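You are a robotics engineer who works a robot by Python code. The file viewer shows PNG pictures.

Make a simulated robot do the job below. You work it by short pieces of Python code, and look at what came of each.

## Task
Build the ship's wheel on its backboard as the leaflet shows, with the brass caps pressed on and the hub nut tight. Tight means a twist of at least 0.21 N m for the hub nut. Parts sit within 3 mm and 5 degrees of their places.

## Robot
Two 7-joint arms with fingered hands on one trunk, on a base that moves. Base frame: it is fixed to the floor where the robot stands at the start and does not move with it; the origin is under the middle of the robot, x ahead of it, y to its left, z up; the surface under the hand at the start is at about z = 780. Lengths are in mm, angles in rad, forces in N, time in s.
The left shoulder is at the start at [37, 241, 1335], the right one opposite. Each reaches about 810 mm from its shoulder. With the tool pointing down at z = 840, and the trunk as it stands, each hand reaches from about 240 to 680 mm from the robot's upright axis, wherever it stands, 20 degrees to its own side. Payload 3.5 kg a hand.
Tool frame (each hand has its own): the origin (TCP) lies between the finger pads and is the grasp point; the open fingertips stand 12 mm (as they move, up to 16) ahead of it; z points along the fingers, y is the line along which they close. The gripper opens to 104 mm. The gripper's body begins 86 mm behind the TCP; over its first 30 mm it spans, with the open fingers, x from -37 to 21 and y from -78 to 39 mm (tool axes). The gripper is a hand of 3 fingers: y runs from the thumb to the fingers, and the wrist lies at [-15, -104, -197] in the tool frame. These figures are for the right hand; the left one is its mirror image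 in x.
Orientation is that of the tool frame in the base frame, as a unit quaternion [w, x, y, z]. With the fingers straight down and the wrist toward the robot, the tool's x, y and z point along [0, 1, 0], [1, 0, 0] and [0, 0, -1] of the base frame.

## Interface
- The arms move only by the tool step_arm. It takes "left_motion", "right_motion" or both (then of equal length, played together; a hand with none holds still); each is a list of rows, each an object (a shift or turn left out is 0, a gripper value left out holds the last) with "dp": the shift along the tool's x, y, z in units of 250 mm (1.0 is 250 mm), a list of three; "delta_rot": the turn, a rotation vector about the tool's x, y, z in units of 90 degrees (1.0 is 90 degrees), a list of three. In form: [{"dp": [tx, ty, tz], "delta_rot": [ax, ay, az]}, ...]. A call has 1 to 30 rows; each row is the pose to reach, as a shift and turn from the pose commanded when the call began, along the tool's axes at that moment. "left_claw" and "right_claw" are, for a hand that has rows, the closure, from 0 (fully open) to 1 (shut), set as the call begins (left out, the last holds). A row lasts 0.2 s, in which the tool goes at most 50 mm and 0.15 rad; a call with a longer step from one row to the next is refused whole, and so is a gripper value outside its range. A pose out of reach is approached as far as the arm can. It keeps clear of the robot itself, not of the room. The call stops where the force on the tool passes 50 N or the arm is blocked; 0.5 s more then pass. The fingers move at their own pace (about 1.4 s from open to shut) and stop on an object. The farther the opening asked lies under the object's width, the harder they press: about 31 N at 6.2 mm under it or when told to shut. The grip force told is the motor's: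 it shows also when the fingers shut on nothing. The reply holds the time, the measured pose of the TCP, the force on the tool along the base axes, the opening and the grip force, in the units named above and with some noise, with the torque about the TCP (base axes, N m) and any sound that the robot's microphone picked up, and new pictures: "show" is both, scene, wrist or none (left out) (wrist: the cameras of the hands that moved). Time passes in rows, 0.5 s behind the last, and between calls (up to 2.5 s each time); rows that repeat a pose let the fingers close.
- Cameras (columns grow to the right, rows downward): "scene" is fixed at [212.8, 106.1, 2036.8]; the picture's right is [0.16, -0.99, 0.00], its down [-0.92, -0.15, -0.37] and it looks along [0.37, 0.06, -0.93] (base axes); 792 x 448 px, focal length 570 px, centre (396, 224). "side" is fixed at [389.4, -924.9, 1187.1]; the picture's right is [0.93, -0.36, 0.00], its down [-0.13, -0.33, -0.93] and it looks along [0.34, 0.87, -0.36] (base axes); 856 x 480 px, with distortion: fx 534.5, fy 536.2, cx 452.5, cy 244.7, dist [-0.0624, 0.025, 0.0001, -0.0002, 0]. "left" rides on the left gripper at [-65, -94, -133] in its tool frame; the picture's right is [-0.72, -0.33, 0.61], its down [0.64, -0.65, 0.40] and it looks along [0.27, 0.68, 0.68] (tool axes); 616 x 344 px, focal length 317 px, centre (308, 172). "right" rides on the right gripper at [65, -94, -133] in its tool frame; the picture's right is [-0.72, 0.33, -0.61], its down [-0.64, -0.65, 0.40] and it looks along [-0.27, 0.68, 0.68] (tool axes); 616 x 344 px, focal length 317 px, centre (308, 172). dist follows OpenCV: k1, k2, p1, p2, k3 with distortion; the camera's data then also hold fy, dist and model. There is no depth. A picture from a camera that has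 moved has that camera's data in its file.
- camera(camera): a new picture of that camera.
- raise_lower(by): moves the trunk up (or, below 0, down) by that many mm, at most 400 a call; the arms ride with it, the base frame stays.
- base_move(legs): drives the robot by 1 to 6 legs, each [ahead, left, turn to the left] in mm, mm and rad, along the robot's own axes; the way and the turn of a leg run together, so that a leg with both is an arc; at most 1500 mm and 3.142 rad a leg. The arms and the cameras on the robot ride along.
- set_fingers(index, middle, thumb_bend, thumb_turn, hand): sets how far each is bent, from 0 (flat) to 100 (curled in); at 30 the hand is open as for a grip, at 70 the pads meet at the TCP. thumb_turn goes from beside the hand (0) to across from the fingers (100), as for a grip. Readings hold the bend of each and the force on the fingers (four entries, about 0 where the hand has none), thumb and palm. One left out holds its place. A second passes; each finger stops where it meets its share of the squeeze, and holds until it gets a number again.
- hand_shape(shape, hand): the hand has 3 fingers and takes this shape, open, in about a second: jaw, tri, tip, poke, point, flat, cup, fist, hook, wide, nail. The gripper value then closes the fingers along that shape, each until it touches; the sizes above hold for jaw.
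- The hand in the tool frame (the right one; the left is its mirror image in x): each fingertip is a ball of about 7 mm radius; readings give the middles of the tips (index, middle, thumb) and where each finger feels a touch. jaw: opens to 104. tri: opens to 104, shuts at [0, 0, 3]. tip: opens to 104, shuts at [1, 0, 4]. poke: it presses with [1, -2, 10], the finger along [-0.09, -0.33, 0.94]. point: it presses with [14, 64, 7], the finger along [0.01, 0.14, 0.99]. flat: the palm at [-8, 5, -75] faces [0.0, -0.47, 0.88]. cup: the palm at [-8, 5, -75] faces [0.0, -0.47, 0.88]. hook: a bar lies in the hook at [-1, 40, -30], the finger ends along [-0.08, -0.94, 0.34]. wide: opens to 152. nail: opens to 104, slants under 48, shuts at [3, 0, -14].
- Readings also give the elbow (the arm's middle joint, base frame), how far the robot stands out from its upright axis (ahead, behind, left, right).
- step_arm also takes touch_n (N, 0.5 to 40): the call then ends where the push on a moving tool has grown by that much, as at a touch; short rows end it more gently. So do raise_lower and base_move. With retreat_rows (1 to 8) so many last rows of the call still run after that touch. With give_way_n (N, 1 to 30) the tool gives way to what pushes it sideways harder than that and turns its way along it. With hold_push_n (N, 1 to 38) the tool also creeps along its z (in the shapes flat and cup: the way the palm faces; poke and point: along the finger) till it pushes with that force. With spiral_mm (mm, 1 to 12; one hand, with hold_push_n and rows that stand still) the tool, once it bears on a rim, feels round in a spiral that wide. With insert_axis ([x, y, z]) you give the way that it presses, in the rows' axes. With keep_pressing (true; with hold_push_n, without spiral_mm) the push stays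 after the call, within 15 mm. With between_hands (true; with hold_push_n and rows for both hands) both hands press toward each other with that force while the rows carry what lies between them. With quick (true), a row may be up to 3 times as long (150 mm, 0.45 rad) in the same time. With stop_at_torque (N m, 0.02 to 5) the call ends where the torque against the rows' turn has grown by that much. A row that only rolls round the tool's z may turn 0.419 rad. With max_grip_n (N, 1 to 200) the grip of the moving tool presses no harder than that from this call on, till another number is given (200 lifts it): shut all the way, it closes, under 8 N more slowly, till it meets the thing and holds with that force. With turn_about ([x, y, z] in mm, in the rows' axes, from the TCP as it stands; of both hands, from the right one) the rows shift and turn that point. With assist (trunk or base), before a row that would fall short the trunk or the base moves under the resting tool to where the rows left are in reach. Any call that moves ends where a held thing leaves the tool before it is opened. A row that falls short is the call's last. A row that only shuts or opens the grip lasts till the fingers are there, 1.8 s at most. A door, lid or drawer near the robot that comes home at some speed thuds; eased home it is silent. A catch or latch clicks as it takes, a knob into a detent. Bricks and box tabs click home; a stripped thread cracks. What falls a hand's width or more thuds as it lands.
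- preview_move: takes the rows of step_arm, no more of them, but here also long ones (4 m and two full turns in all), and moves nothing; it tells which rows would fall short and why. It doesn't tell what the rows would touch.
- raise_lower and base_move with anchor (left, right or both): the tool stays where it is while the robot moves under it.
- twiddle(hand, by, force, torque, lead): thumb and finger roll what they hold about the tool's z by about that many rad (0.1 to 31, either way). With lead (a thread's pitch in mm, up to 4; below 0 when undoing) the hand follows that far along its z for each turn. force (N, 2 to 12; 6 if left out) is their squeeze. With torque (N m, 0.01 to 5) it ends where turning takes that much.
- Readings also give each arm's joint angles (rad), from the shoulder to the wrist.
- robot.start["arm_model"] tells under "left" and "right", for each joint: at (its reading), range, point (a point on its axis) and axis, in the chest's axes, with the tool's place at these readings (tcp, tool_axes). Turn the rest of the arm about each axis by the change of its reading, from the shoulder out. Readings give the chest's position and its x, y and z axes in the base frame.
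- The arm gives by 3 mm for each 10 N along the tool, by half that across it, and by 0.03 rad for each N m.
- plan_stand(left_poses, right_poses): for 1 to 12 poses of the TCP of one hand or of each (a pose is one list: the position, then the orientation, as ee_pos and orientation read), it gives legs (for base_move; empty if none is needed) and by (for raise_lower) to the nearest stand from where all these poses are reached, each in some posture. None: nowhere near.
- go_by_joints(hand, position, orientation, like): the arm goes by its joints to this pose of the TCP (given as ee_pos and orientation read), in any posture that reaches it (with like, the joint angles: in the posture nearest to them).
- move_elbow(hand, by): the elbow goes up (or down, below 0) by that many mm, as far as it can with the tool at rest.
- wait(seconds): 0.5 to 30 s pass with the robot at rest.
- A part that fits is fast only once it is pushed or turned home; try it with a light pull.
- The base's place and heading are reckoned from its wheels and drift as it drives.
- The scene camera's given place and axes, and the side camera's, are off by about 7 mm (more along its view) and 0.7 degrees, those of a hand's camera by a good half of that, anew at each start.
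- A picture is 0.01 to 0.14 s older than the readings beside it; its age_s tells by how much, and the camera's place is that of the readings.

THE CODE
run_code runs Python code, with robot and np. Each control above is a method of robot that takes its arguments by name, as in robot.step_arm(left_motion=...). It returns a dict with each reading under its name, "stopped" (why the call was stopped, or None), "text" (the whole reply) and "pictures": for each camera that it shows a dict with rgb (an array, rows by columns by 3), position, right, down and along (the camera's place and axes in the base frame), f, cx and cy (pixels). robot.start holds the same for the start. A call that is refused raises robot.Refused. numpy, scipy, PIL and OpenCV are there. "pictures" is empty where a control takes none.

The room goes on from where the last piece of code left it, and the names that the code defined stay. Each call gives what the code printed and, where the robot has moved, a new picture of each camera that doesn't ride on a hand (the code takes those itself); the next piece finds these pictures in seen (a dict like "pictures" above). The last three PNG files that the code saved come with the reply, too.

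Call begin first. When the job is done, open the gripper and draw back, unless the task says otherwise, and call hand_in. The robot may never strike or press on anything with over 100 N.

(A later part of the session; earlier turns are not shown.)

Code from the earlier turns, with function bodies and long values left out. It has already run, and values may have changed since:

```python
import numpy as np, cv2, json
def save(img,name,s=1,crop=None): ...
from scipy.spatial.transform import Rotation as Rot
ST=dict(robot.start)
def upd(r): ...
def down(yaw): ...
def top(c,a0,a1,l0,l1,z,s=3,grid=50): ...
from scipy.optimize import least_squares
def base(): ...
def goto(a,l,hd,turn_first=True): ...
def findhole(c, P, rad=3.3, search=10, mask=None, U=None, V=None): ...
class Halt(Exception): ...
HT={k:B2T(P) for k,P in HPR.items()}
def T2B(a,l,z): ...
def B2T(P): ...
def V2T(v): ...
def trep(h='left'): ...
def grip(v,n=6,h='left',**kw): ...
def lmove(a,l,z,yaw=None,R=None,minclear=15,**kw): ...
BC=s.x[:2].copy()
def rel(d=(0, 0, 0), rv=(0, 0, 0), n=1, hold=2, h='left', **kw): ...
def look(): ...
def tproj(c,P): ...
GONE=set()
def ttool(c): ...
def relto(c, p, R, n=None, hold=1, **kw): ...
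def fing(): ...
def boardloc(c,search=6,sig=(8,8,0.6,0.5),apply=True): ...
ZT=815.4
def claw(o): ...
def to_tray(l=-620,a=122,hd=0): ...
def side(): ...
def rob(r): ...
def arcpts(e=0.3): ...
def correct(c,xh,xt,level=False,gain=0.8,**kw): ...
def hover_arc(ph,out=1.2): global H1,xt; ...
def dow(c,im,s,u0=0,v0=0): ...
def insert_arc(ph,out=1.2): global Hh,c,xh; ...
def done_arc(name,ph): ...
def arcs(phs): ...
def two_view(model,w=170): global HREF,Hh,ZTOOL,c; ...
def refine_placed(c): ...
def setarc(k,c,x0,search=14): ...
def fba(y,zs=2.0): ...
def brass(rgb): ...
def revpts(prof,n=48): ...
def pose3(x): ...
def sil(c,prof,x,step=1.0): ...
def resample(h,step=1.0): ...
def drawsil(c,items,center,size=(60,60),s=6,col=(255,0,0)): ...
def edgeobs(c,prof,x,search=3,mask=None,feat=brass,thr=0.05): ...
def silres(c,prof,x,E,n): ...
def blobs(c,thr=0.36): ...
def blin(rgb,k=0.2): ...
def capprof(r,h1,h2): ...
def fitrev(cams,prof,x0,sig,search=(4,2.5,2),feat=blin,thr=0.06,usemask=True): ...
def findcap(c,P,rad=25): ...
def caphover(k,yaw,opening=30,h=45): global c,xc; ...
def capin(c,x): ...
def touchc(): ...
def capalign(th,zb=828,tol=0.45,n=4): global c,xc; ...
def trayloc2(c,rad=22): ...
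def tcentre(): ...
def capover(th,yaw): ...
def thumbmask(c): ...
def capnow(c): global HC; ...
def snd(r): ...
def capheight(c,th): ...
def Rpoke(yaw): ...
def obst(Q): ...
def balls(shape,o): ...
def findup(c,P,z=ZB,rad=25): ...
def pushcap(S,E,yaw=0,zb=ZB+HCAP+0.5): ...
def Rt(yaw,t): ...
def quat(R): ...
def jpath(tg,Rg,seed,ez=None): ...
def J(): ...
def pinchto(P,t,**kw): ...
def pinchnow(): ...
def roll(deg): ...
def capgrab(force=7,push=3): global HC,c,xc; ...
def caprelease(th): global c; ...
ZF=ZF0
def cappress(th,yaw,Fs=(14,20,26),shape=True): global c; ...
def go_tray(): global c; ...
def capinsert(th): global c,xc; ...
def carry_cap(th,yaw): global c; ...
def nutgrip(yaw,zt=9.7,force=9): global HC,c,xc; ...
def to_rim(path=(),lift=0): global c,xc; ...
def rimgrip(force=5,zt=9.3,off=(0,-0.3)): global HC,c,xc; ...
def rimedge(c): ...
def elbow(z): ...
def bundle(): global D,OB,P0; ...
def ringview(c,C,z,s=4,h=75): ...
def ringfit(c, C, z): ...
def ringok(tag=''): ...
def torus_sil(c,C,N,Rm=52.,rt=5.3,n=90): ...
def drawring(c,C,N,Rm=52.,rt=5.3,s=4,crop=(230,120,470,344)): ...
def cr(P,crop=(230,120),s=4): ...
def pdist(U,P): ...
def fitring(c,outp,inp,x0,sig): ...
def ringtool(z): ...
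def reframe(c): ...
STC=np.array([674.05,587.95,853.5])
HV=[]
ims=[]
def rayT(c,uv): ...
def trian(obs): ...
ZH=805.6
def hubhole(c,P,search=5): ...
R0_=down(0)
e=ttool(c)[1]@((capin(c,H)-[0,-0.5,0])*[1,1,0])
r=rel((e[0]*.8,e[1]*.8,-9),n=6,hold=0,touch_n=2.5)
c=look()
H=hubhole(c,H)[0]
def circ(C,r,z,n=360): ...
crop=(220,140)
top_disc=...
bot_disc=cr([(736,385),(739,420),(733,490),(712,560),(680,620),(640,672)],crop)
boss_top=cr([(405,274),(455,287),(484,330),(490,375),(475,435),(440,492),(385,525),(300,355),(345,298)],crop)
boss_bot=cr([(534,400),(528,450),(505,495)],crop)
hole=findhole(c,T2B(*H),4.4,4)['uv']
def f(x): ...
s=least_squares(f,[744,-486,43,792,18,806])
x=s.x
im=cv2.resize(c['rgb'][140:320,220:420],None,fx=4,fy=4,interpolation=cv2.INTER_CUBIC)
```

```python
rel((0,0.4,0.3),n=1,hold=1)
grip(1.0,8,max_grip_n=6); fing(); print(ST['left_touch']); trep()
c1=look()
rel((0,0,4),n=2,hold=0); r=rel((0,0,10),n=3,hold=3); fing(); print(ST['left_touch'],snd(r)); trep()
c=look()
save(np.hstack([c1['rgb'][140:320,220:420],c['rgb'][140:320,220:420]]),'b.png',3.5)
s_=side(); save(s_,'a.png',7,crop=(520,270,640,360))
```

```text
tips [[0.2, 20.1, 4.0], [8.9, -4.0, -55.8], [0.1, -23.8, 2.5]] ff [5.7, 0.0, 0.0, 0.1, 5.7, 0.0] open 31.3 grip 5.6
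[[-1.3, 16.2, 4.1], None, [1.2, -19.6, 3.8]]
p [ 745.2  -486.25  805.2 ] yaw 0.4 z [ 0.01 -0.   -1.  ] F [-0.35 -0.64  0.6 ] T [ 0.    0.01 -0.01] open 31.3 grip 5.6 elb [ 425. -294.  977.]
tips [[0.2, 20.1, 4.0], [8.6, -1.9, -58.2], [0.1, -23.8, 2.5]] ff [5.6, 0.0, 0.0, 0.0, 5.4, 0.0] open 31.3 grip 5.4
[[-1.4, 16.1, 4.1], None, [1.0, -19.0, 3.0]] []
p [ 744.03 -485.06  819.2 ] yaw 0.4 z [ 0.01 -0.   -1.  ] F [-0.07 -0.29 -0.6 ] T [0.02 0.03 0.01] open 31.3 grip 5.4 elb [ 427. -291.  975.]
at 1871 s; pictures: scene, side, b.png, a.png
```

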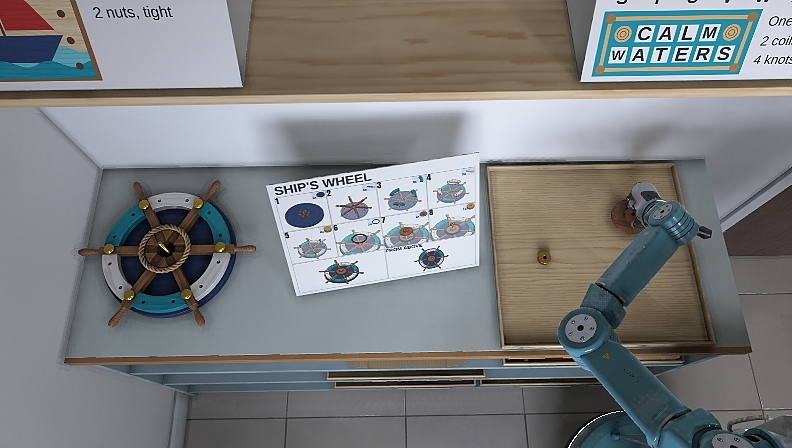

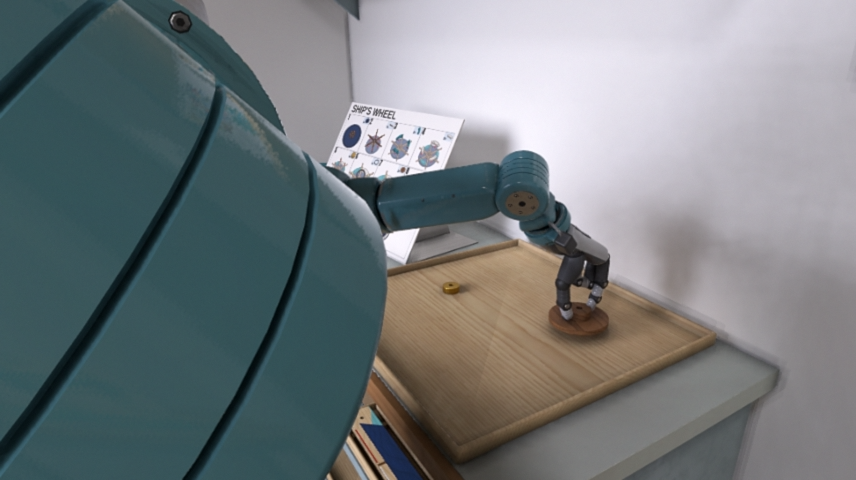

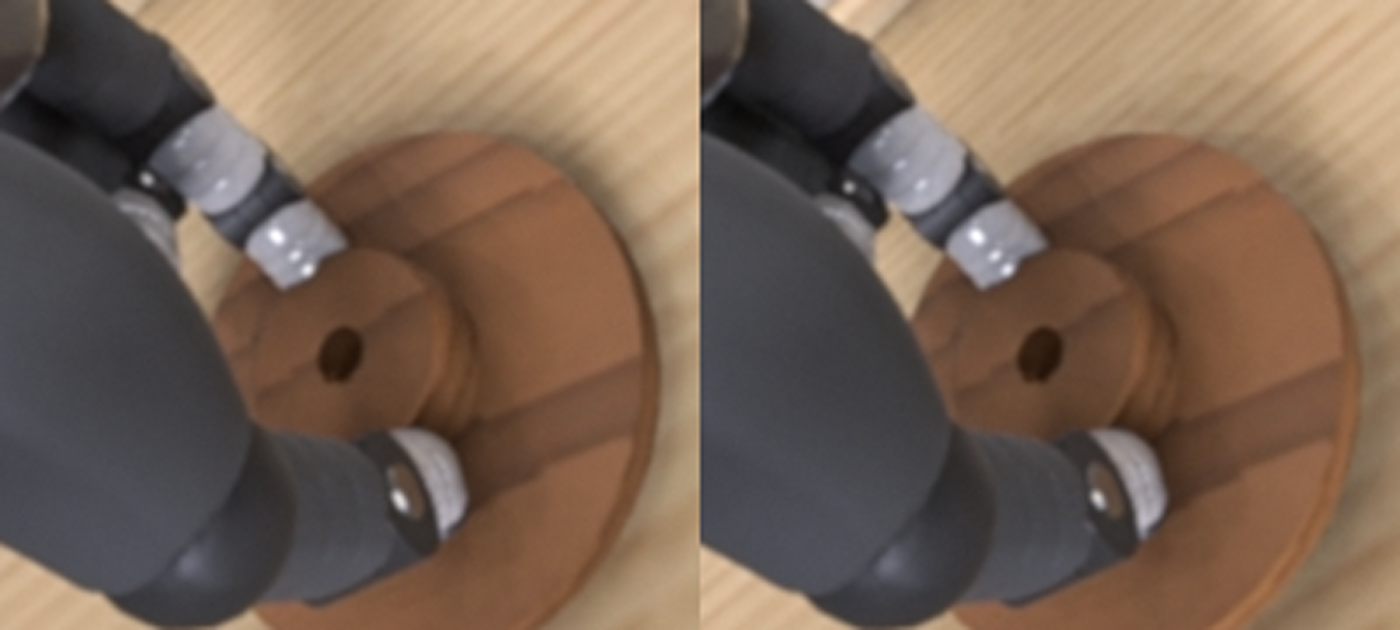

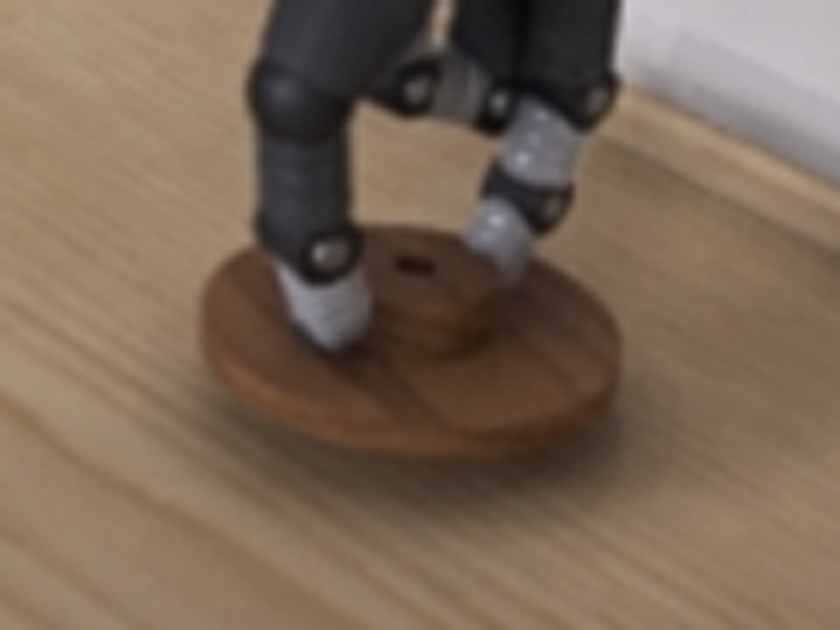

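```python
def holeray(c,z0=-1.5,guess=(0,-1.5)):
    p,R=ttool(c);P=p+R@np.r_[guess,z0];d=findhole(c,T2B(*P),4.4,4);return d['uv'],capin(c,B2T(d['P'])),d
for z0 in (-3,-2,-1,0): print(z0,holeray(c,z0)[:2])
cH=c
upd(robot.wait(seconds=5)); c=look(); print(holeray(c)[:2]); fing()
def hubok():
    fing()
    if not(28<ST['left_opening']<36) or ST['left_finger forces'][0]<2: raise Halt('cover lost?')
lmove(730,-470,880,0,step=20); hubok()
b=base(); lmove(580,b[1]+270,950,0,step=30); lmove(560,b[1]+270,950,0,step=30,hold=1); hubok(); c=look(); print(holeray(c)[:2]); print(J())
```

```text
-3 (array([316.89, 240.86]), array([-1.51, -4.1 , -3.01]))
-2 (array([316.89, 240.86]), array([-1.02, -3.41, -2.01]))
-1 (array([316.89, 240.86]), array([-0.53, -2.72, -1.01]))
0 (array([316.89, 240.86]), array([-0.04, -2.04, -0.  ]))
(array([317.25, 240.07]), array([-1.17, -2.82, -1.5 ]))
tips [[-0.8, 21.0, 4.7], [8.6, -1.9, -58.2], [-1.1, -23.5, 2.7]] ff [5.0, 0.1, 0.0, 0.0, 5.2, 0.0] open 30.0 grip 5.8
tips [[0.1, 20.1, 4.6], [8.6, -1.9, -58.2], [-1.2, -23.9, 3.0]] ff [5.0, 0.0, 0.0, 0.0, 5.5, 0.0] open 30.1 grip 5.7
tips [[0.1, 20.1, 4.6], [8.6, -1.9, -58.2], [-1.2, -23.9, 3.0]] ff [5.3, 0.0, 0.0, 0.0, 5.3, 0.0] open 29.6 grip 5.7
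(array([317.31, 241.  ]), array([-0.98, -3.31, -1.51]))
[ 0.82  1.09 -0.53  2.44  0.87 -1.63  0.98] [ 315. -134. 1042.]
None
at 1880 s; pictures: scene, side
```

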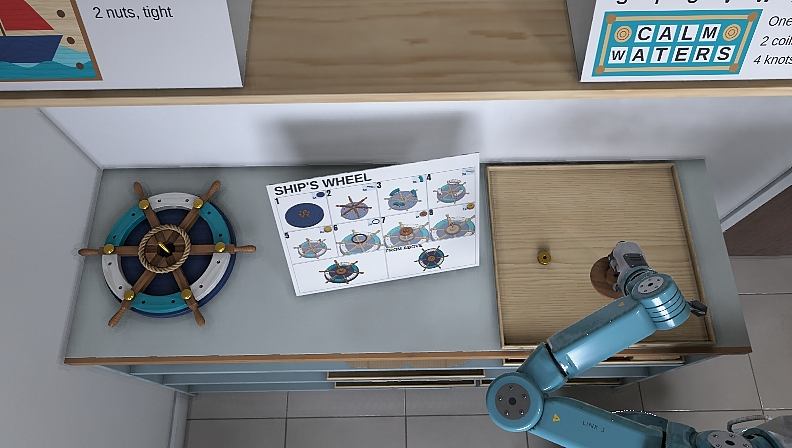

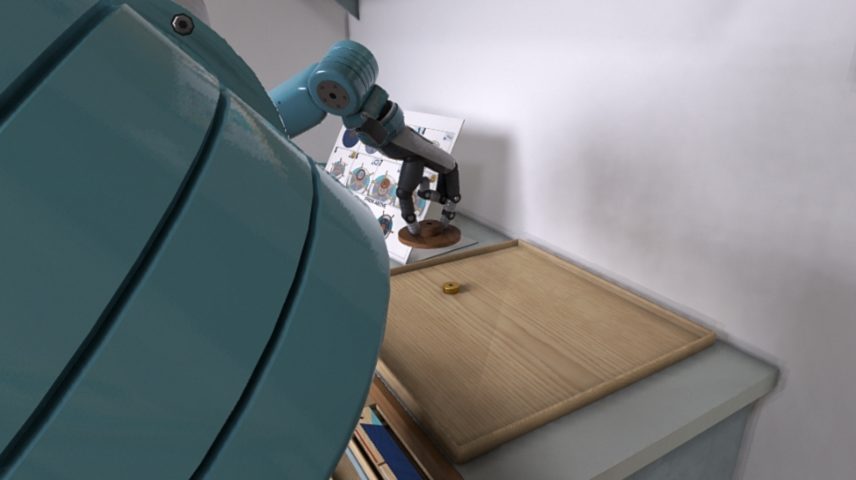

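```python
GONE.add('hub') if isinstance(GONE,set) else GONE.append('hub')
goto(128,140,0,turn_first=False); hubok()
lmove(630,480,925,0,step=25); print(J())
lmove(660,590,905,0,step=25,hold=2); hubok(); print(J())
c=look(); y=boardloc(c,14); c=look(); y=boardloc(c,4); print(ttool(c)); print(holeray(c,0)[:2])
save(c,'a.png',2)
```

```text
base [130.5  157.55  -0.1 ] None 
tips [[0.1, 20.1, 4.6], [8.6, -1.9, -58.2], [-1.2, -23.9, 3.0]] ff [5.4, 0.0, 0.0, 0.0, 5.3, 0.1] open 29.6 grip 5.8
[ 0.79  1.11 -0.52  2.14  0.88 -1.41  0.74] [ 315.  660. 1045.]
None
tips [[-1.3, 19.6, 4.2], [8.6, -1.9, -58.2], [0.2, -23.5, 2.5]] ff [5.2, 0.0, 0.0, 0.1, 5.4, 0.0] open 29.6 grip 6.5
[ 0.7   1.23 -0.45  1.8   1.06 -1.13  0.4 ] [ 287.  678. 1064.]
None
boardloc ['T10', 'T11', 'W30', 'W31', 'W21'] y [2.05 1.81 0.19 0.13] res [0.2 0.2 0.3 0.1 0.2]
boardloc ['T10', 'T11', 'W30', 'W31', 'W21'] y [-0.    0.    0.19  0.  ] res [0.2 0.3 0.3 0.1 0.2]
(array([658.57, 587.27, 905.11]), array([[ 0.01,  1.  ,  0.  ],
       [ 1.  , -0.01,  0.  ],
       [ 0.  ,  0.  , -1.  ]]))
(array([317.47, 240.78]), array([-0.39, -2.24, -0.  ]))
at 1887 s; pictures: scene, side, a.png
```

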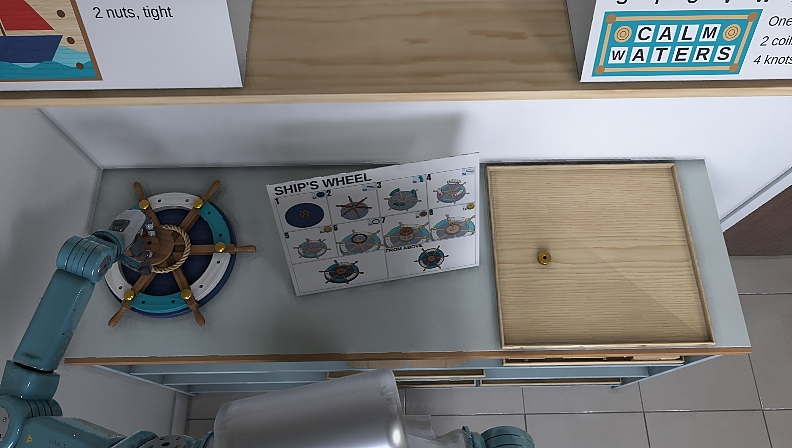

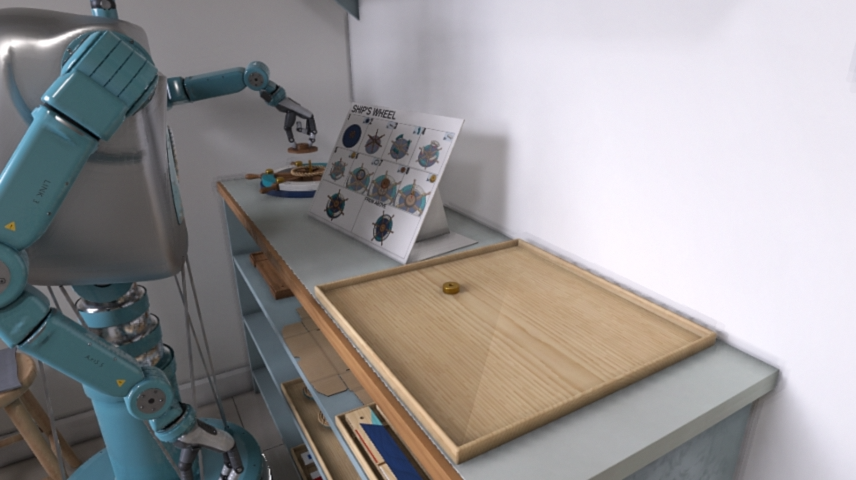

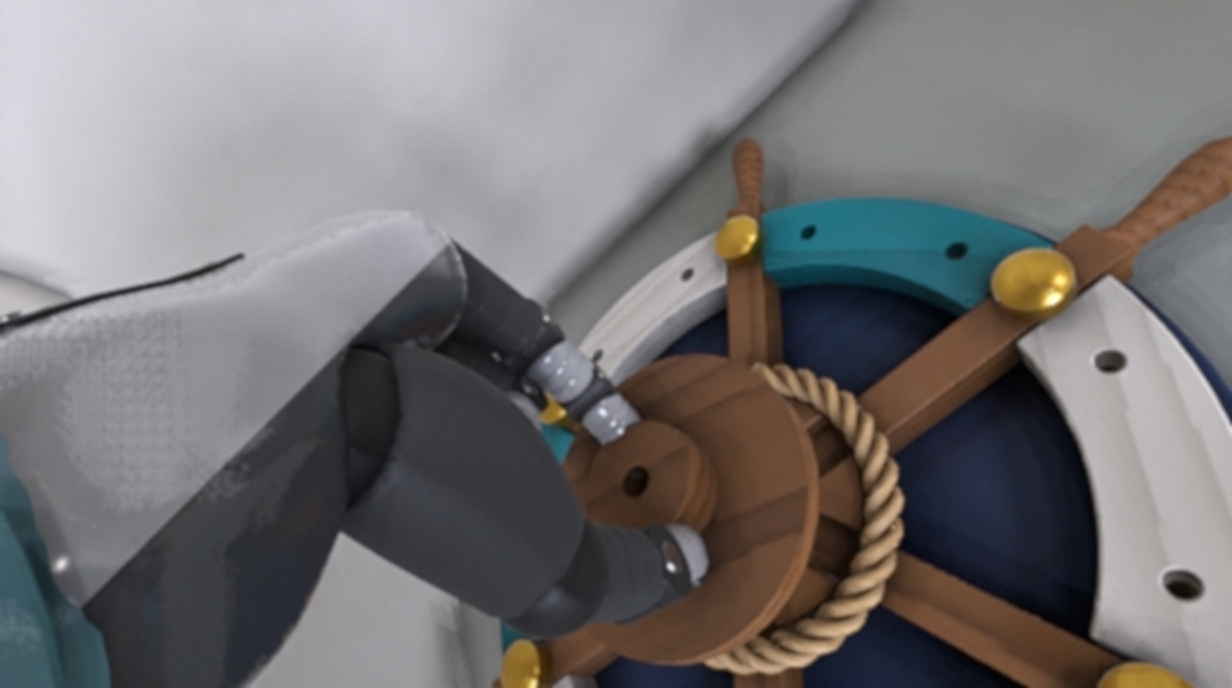

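```python
XH=np.array([-0.35,-2.1,19.0])
Rh=down(0)@Rot.from_euler('x',-0.4,degrees=True).as_matrix()
relto(c,np.r_[STC[:2],862]-Rh@XH,Rh,hold=2)
for k in range(4):
    c=look(); boardloc(c,4); p,R=ttool(c); e=np.r_[STC[:2],857]-(p+R@XH); print('err',e,holeray(c,0)[1])
    if np.linalg.norm(e[:2])<0.45 and abs(e[2])<1.5: break
    rel(e*[0.9,0.9,1 if abs(e[2])>1.2 else 0],hold=2)
save(c,'a.png',2); print(J())
```

```text
boardloc ['T10', 'T11', 'W30', 'W21'] y [ 0.    0.08  0.18 -0.02] res [0.1 0.4 0.1 0.3]
err [ 0.98  0.52 -4.55] [-0.39 -2.21 -0.01]
boardloc ['T10', 'T11', 'W30', 'W21'] y [-0.3  -1.22 -0.4  -0.02] res [0.1 0.6 0.2 0.1]
err [-0.33 -0.57 -0.06] [-0.39 -2.24 -0.01]
boardloc ['T10', 'T11', 'W30', 'W21'] y [-0.05 -0.03 -0.45  0.01] res [0.2 0.5 0.2 0.2]
err [-0.37 -0.5  -0.22] [-0.38 -2.23 -0.01]
boardloc ['T10', 'T11', 'W30', 'W21'] y [ 1.35  1.04 -0.45 -0.02] res [0.1 0.3 0.2 0.1]
err [ 0.59 -0.37 -0.37] [-0.38 -2.23 -0.01]
[ 0.71  1.14 -0.48  1.71  0.99 -1.09  0.37] [ 299.  665. 1044.]
None
at 1891 s; pictures: scene, side, a.png
```

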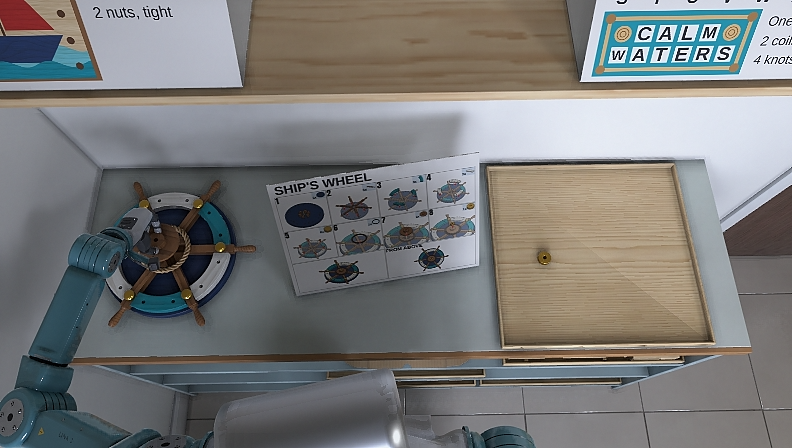

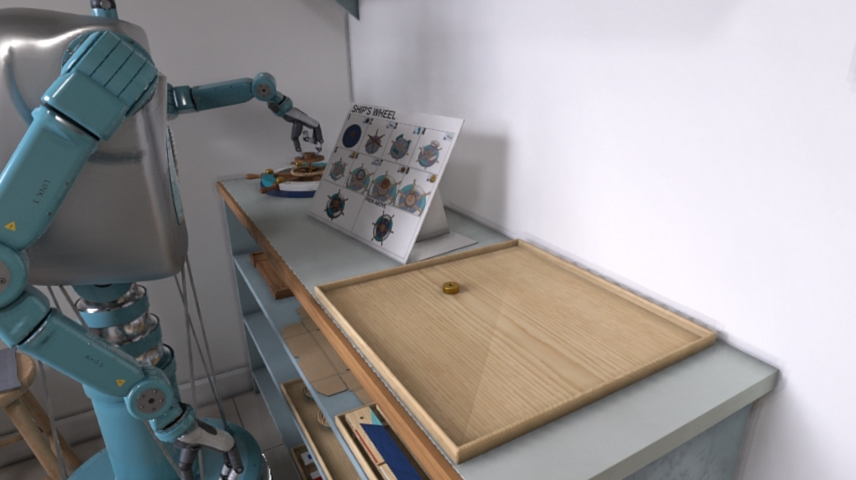

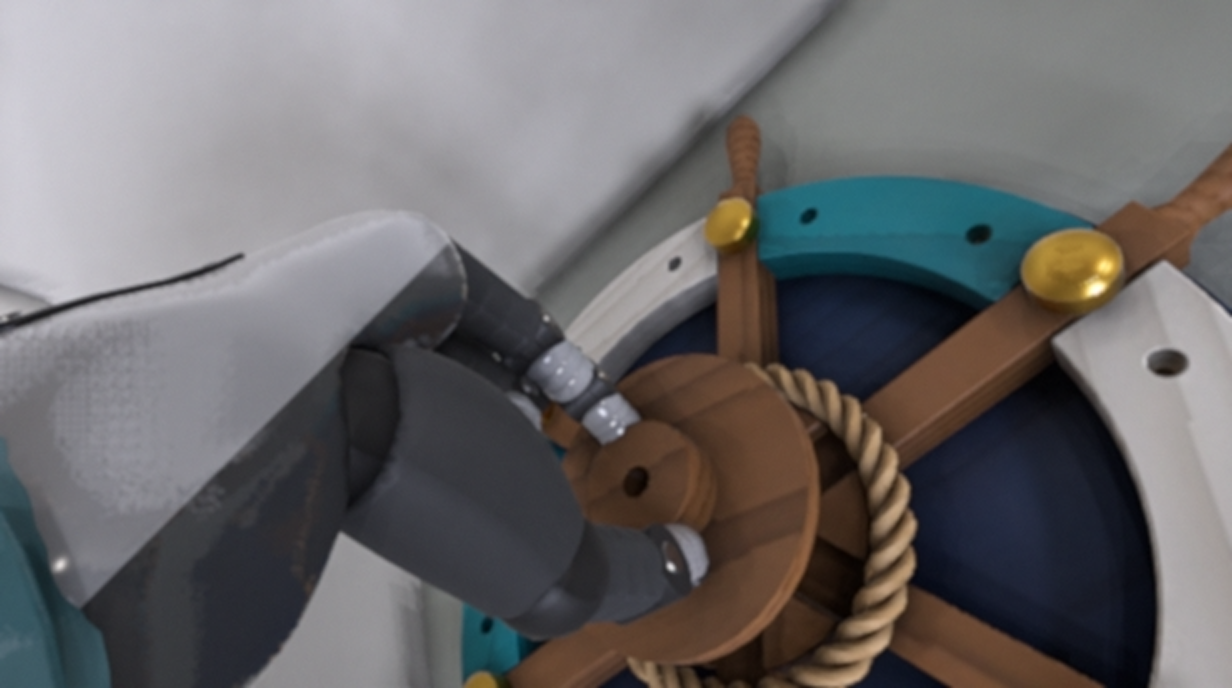

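```python
def hubst():
    global c,e
    c=look(); boardloc(c,4); p,R=ttool(c); e=STC-(p+R@XH); print('bottom z %.1f'%(p+R@XH)[2],'err',e[:2],'hole',holeray(c,0)[1],'F',V2T(ST['left_wrist_force']))
r=rel((0,0,0),n=1,hold=4,hold_push_n=2.5); print(snd(r)); hubst(); fing()
save(c,'a.png',4,crop=(220,140,460,344))
```

```text
[]
boardloc ['T10', 'T11', 'W30', 'W21'] y [ 0.09 -0.49  0.42  0.  ] res [0.1 0.4 0.1 0.3]
bottom z 852.0 err [-0.44  0.21] hole [-0.39 -2.24 -0.01] F [-0.7  -0.35 -0.6 ]
tips [[-1.3, 19.6, 4.2], [8.6, -1.9, -58.2], [0.2, -23.5, 2.5]] ff [5.2, 0.0, 0.1, 0.0, 5.2, 0.0] open 29.6 grip 6.6
at 1892 s; pictures: scene, side, a.png
```

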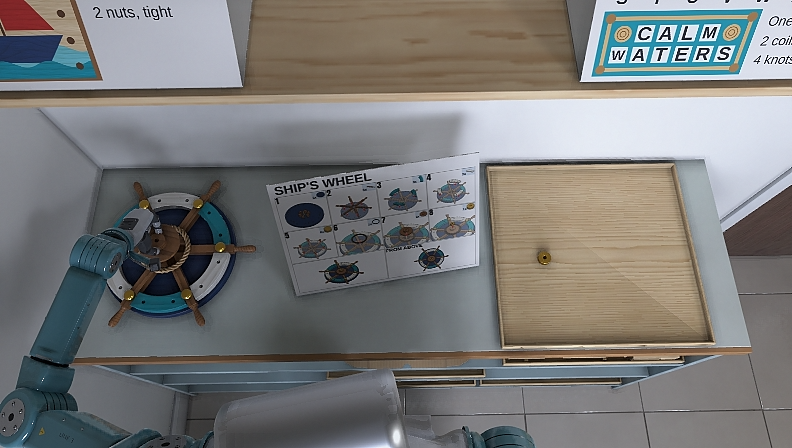

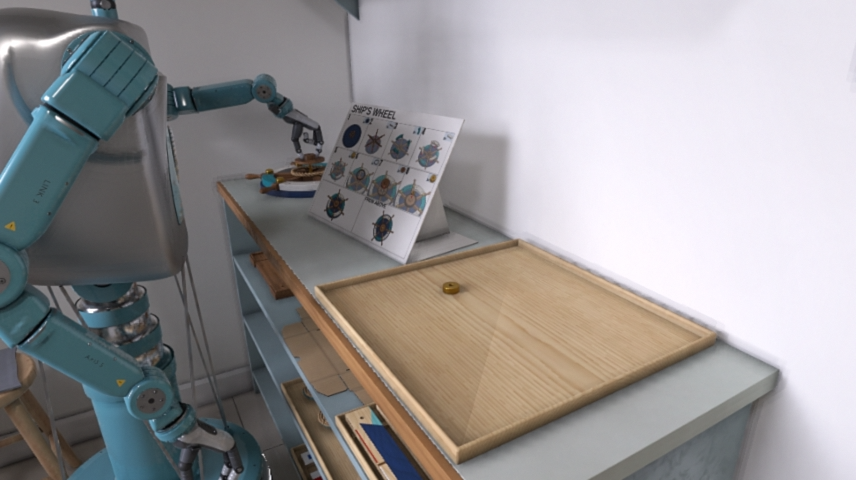

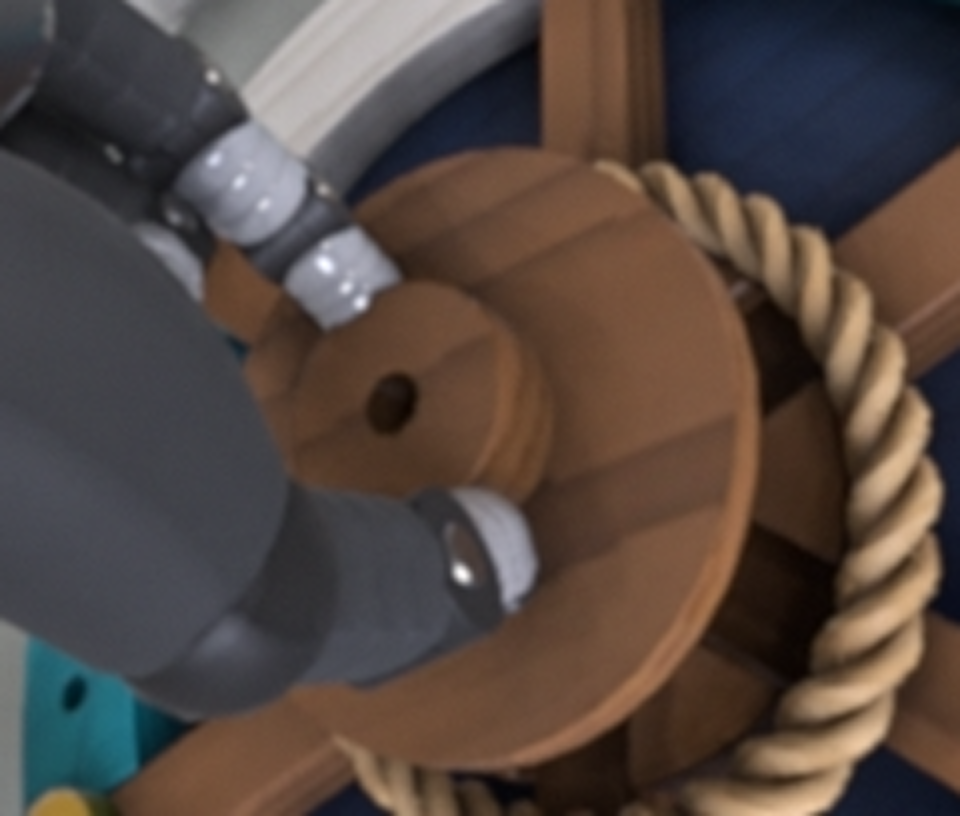

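```python
r=rel((0,0,0),n=1,hold=8,hold_push_n=2.5); print(snd(r)); hubst(); fing()
if (ttool(c)[0][2]-19)<848:
    r=rel((e[0]*0.6,e[1]*0.6,0),n=1,hold=10,hold_push_n=2.5); print(snd(r)); hubst(); fing()
save(c,'a.png',4,crop=(220,140,460,344))
```

```text
[]
boardloc ['T10', 'T11', 'W30', 'W21'] y [-0.7   0.72  0.06 -0.01] res [0.1 0.3 0.1 0.3]
bottom z 843.0 err [-0.31 -0.08] hole [-0.36 -2.21 -0.01] F [-0.36 -0.23 -0.2 ]
tips [[-1.3, 19.6, 4.2], [8.6, -1.9, -58.2], [0.2, -23.5, 2.5]] ff [5.2, 0.0, 0.0, 0.0, 5.2, 0.0] open 29.6 grip 5.3
[]
boardloc ['T10', 'T11', 'T20', 'W30', 'W21'] y [ 0.36  0.   -0.47 -0.02] res [0.3 0.5 0.2 0.2 0.2]
Traceback (most recent call last):
  File "code235", line 3, in <module>
    r=rel((e[0]*0.6,e[1]*0.6,0),n=1,hold=10,hold_push_n=2.5); print(snd(r)); hubst(); fing()
                                                                             ~~~~~^^
  File "code234", line 3, in hubst
    c=look(); boardloc(c,4); p,R=ttool(c); e=STC-(p+R@XH); print('bottom z %.1f'%(p+R@XH)[2],'err',e[:2],'hole',holeray(c,0)[1],'F',V2T(ST['left_wrist_force']))
                                                                                                                ~~~~~~~^^^^^
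  File "code231", line 2, in holeray
    p,R=ttool(c);P=p+R@np.r_[guess,z0];d=findhole(c,T2B(*P),4.4,4);return d['uv'],capin(c,B2T(d['P'])),d
                                                                          ~^^^^^^
TypeError: 'NoneType' object is not subscriptable
at 1897 s; pictures: scene, side
```

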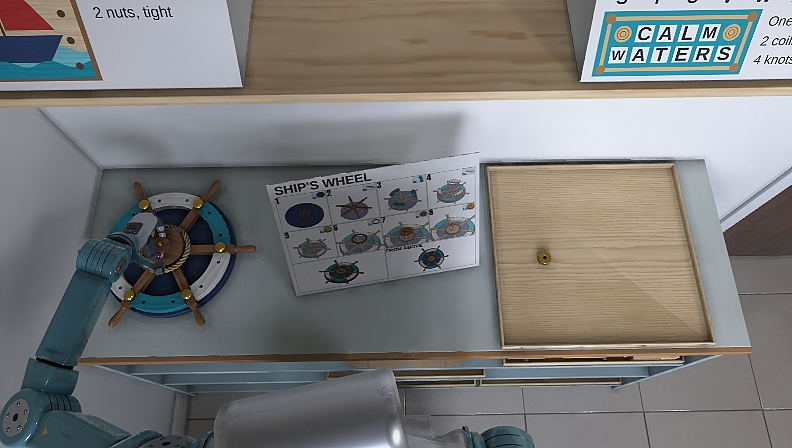

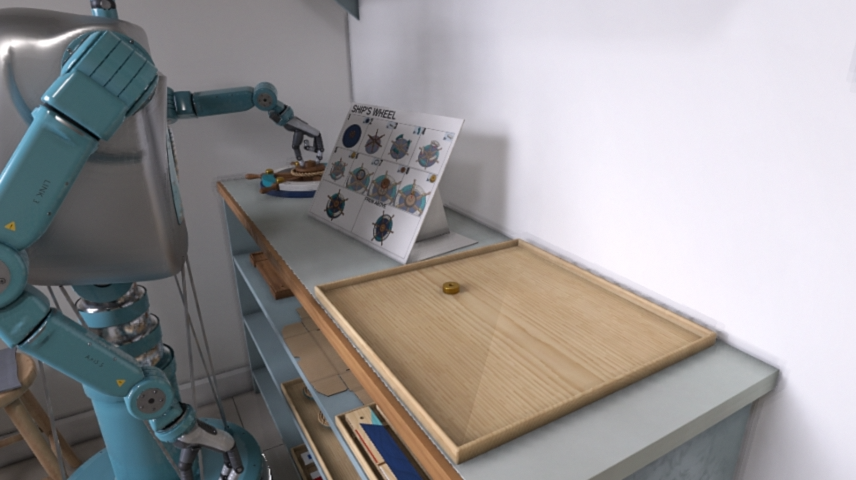

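```python
def hubst():
    global c,e
    c=look(); boardloc(c,4); p,R=ttool(c); e=STC-(p+R@XH); print('bottom z %.1f'%(p+R@XH)[2],'err',e[:2],'F',V2T(ST['left_wrist_force']))
hubst(); c1=c
r=rel((0,0,0),n=1,hold=14,hold_push_n=2.5); print(snd(r)); hubst(); fing()
save(np.hstack([c1['rgb'][130:344,230:460],c['rgb'][130:344,230:460]]),'a.png',3)
```

```text
boardloc ['T10', 'T11', 'T20', 'W30', 'W21'] y [ 0.    0.   -0.47 -0.  ] res [0.3 0.5 0.2 0.2 0.2]
bottom z 830.4 err [-0.22  0.57] F [ 0.04 -0.73 -0.1 ]
[]
boardloc ['T10', 'T11', 'T20', 'W30', 'W21'] y [-0.78 -0.94 -0.33 -0.04] res [0.2 0.3 0.3 0.2 0.2]
bottom z 822.3 err [-0.12 -0.04] F [0.35 0.64 2.8 ]
tips [[-0.6, 19.5, 4.3], [8.6, -1.9, -58.2], [0.2, -23.5, 2.5]] ff [5.9, 0.0, 0.0, 0.0, 7.1, 0.0] open 29.5 grip 5.7
at 1900 s; pictures: scene, side, a.png
```

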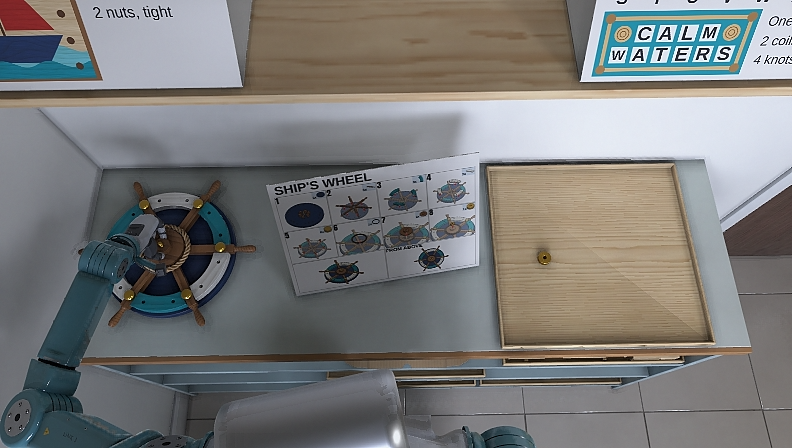

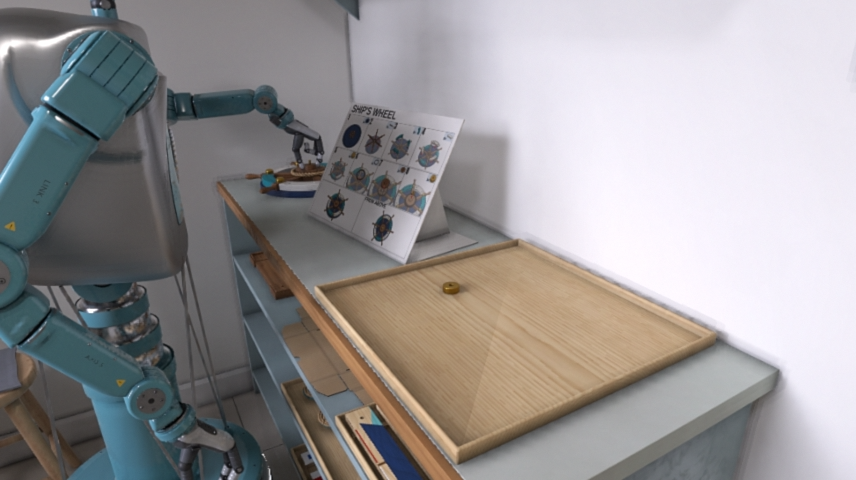

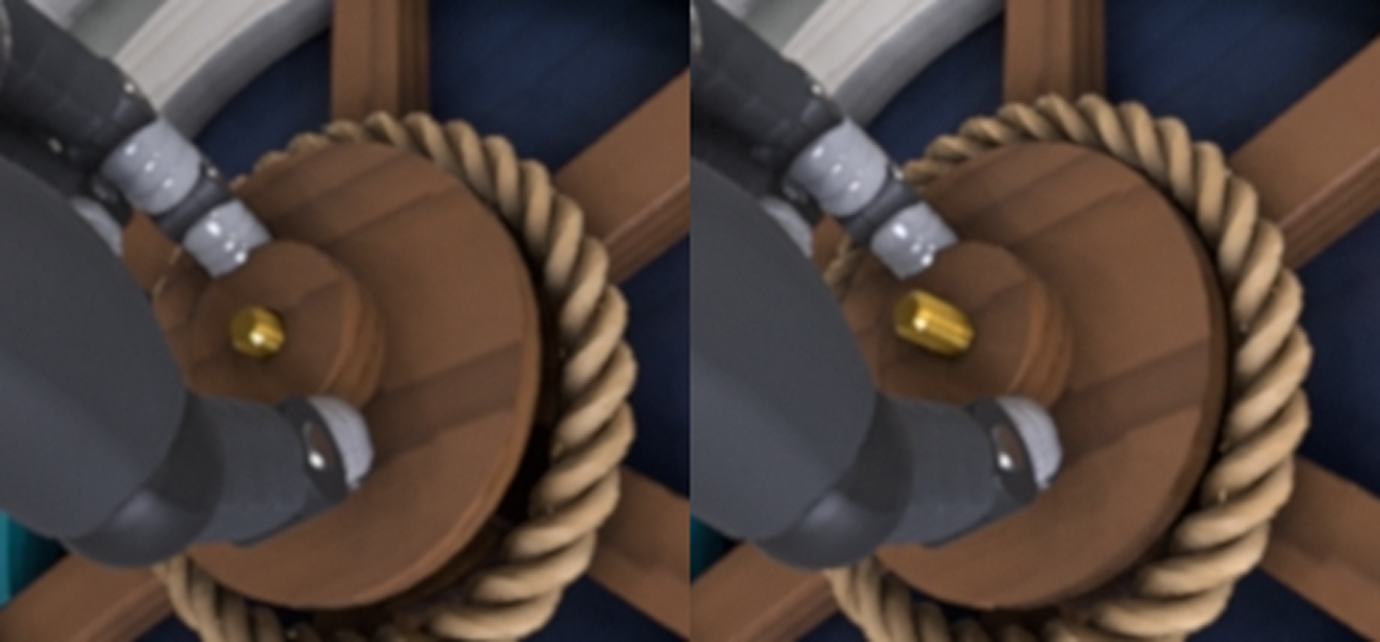

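```python
rel((0,0,0.7),n=1,hold=1)
grip(claw(48),4); fing(); rel((0,0,18),n=4,hold=0); rel((0,0,25),n=2,hold=0)
lmove(660,620,895,0,hold=2); c=look(); boardloc(c,4)
u=tproj(c,np.r_[BC,ZT+5.7])[0];crop=(int(u[0]-110),int(u[1]-110),int(u[0]+110),min(344,int(u[1]+110)))
im=drawring(c,np.r_[BC,ZT+5.7],[0,0,1],51.8,5.7,4,crop)
for rr,z in((43.8,828),(17.8,841.5),(4,841.5),(2.7,853.5)):
    for u in tproj(c,circ(STC,rr,z,60 if rr>5 else 16)): cv2.circle(im,(int((u[0]-crop[0]+.5)*4),int((u[1]-crop[1]+.5)*4)),1,(255,0,255),-1)
save(im,'a.png')
```

```text
tips [[0.2, 31.3, 3.4], [9.3, -4.3, -46.6], [-0.2, -32.1, 3.8]] ff [0.0, 0.1, 0.1, 0.1, 0.1, 0.0] open 48.6 grip 0.1
boardloc ['T10', 'T11', 'W30', 'W20', 'W21'] y [-0.34  0.58  1.16  0.08] res [0.1 0.1 0.1 0.1 0.1]
at 1905 s; pictures: scene, side, a.png
```

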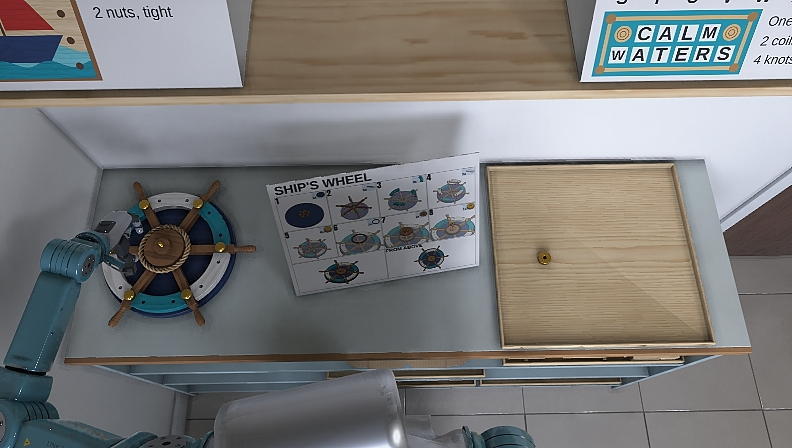

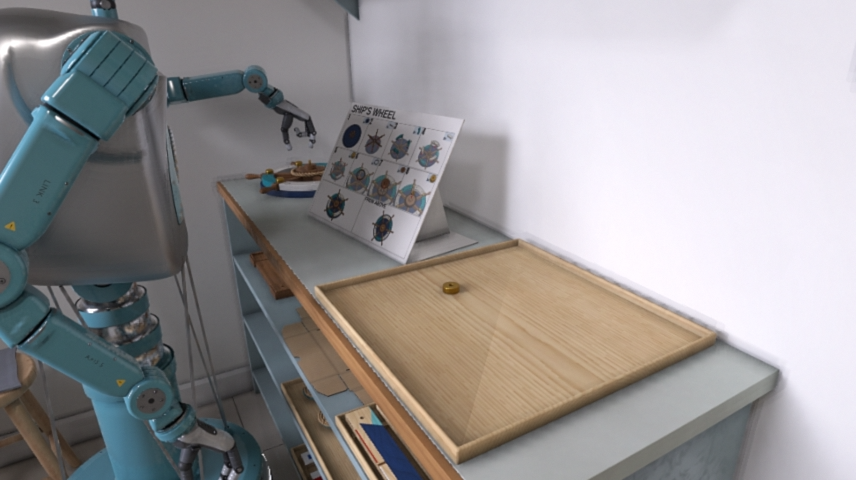

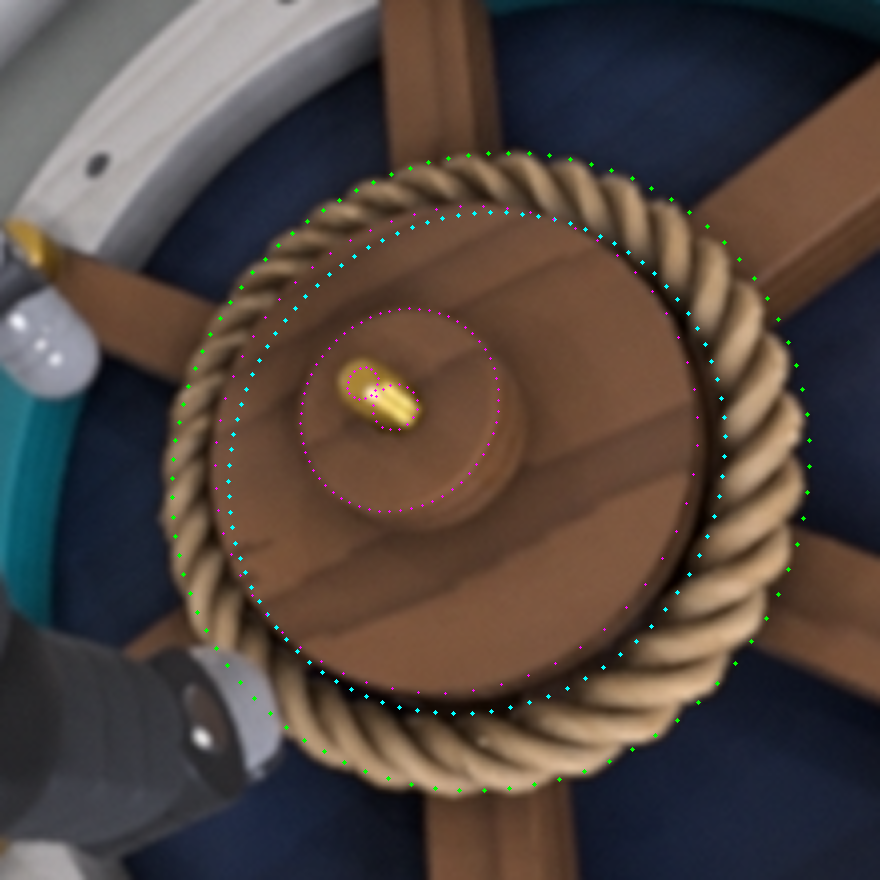

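```python
lmove(640,500,900,0)
to_tray(-590,115); print(J())
lmove(630,-250,890,0,hold=2); c=look(); trayloc2(c); c=look(); trayloc2(c,8)
save(c,'a.png',2)
```

```text
base [ 107.23 -583.66   -0.02] None 
[ 0.77  1.11 -0.47  2.47  0.89 -1.63  0.97] [ 288.  -82. 1046.]
None
trayloc ['nut'] shift [-12.53   2.36] dth 0.00 res 0.00
trayloc ['nut'] shift [-0.    0.01] dth 0.00 res 0.00
at 1914 s; pictures: scene, side, a.png
```

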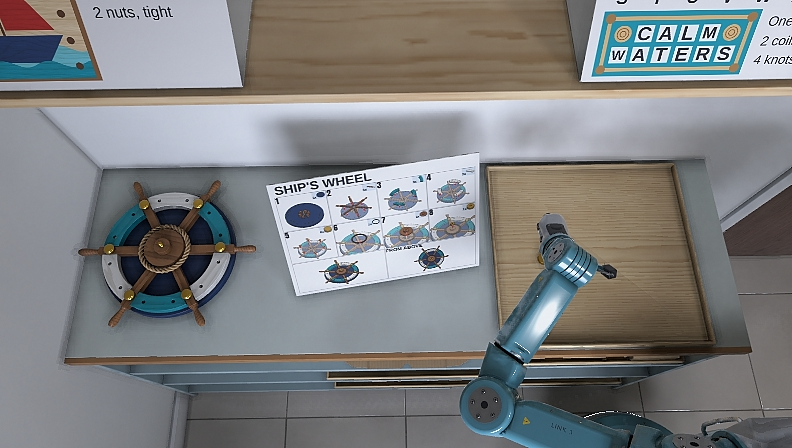

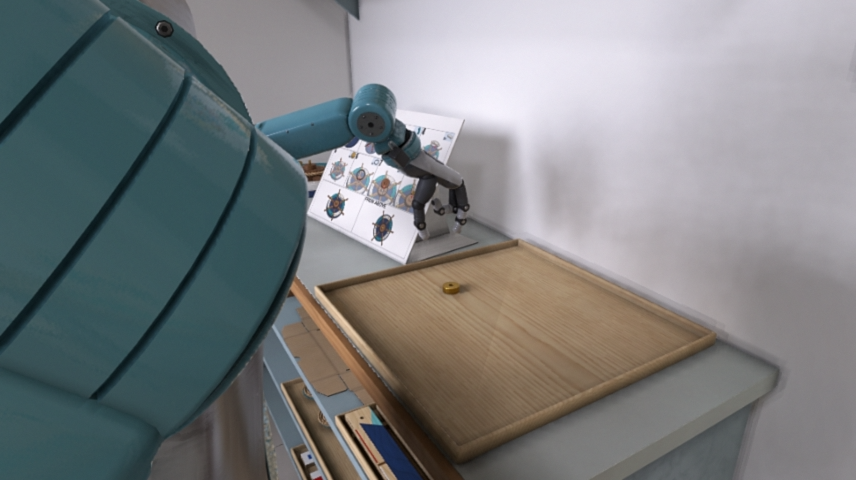

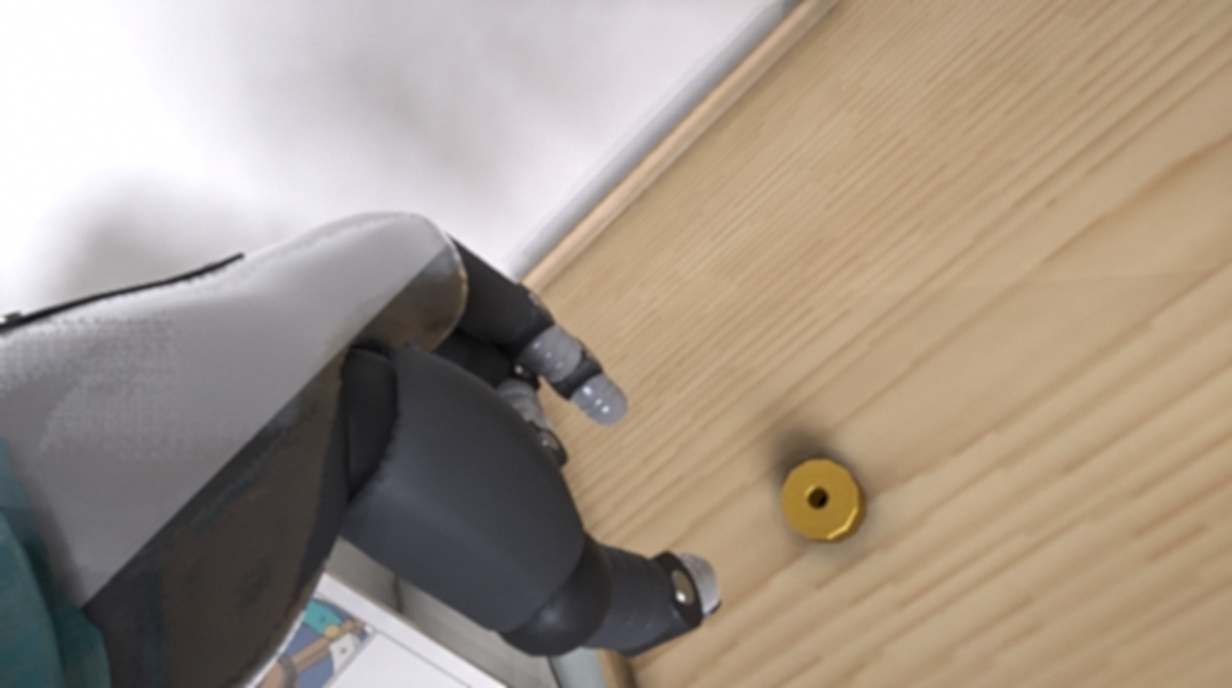

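```python
NV=[];ims=[]
for (a,l,z,yw) in [(690,-262,830,0),(640,-268,830,0)]:
    lmove(a,l,z,yw,hold=2); c=look(); NV.append(c)
    d=findhole(c,T2B(*HT['nut']),4.0,6); c['hole']=d; print(None if d is None else (B2T(d['P']),d['r'],d['score']))
    im=top(c,648.7-25,648.7+25,-275.3-25,-275.3+25,796.5,12,0); ims.append(im)
save(np.hstack(ims),'a.png'); save(c,'b.png',5,crop=(260,170,420,320))
s_=side(); save(s_,'c.png',14,crop=(425,270,480,305))
```

```text
(array([ 648.51, -275.11,  796.22]), np.float32(3.9719305), 0.8805606365203857)
(array([ 649.06, -274.47,  796.22]), np.float32(3.8648322), 0.7849698066711426)
at 1916 s; pictures: scene, side, a.png, b.png, c.png
```

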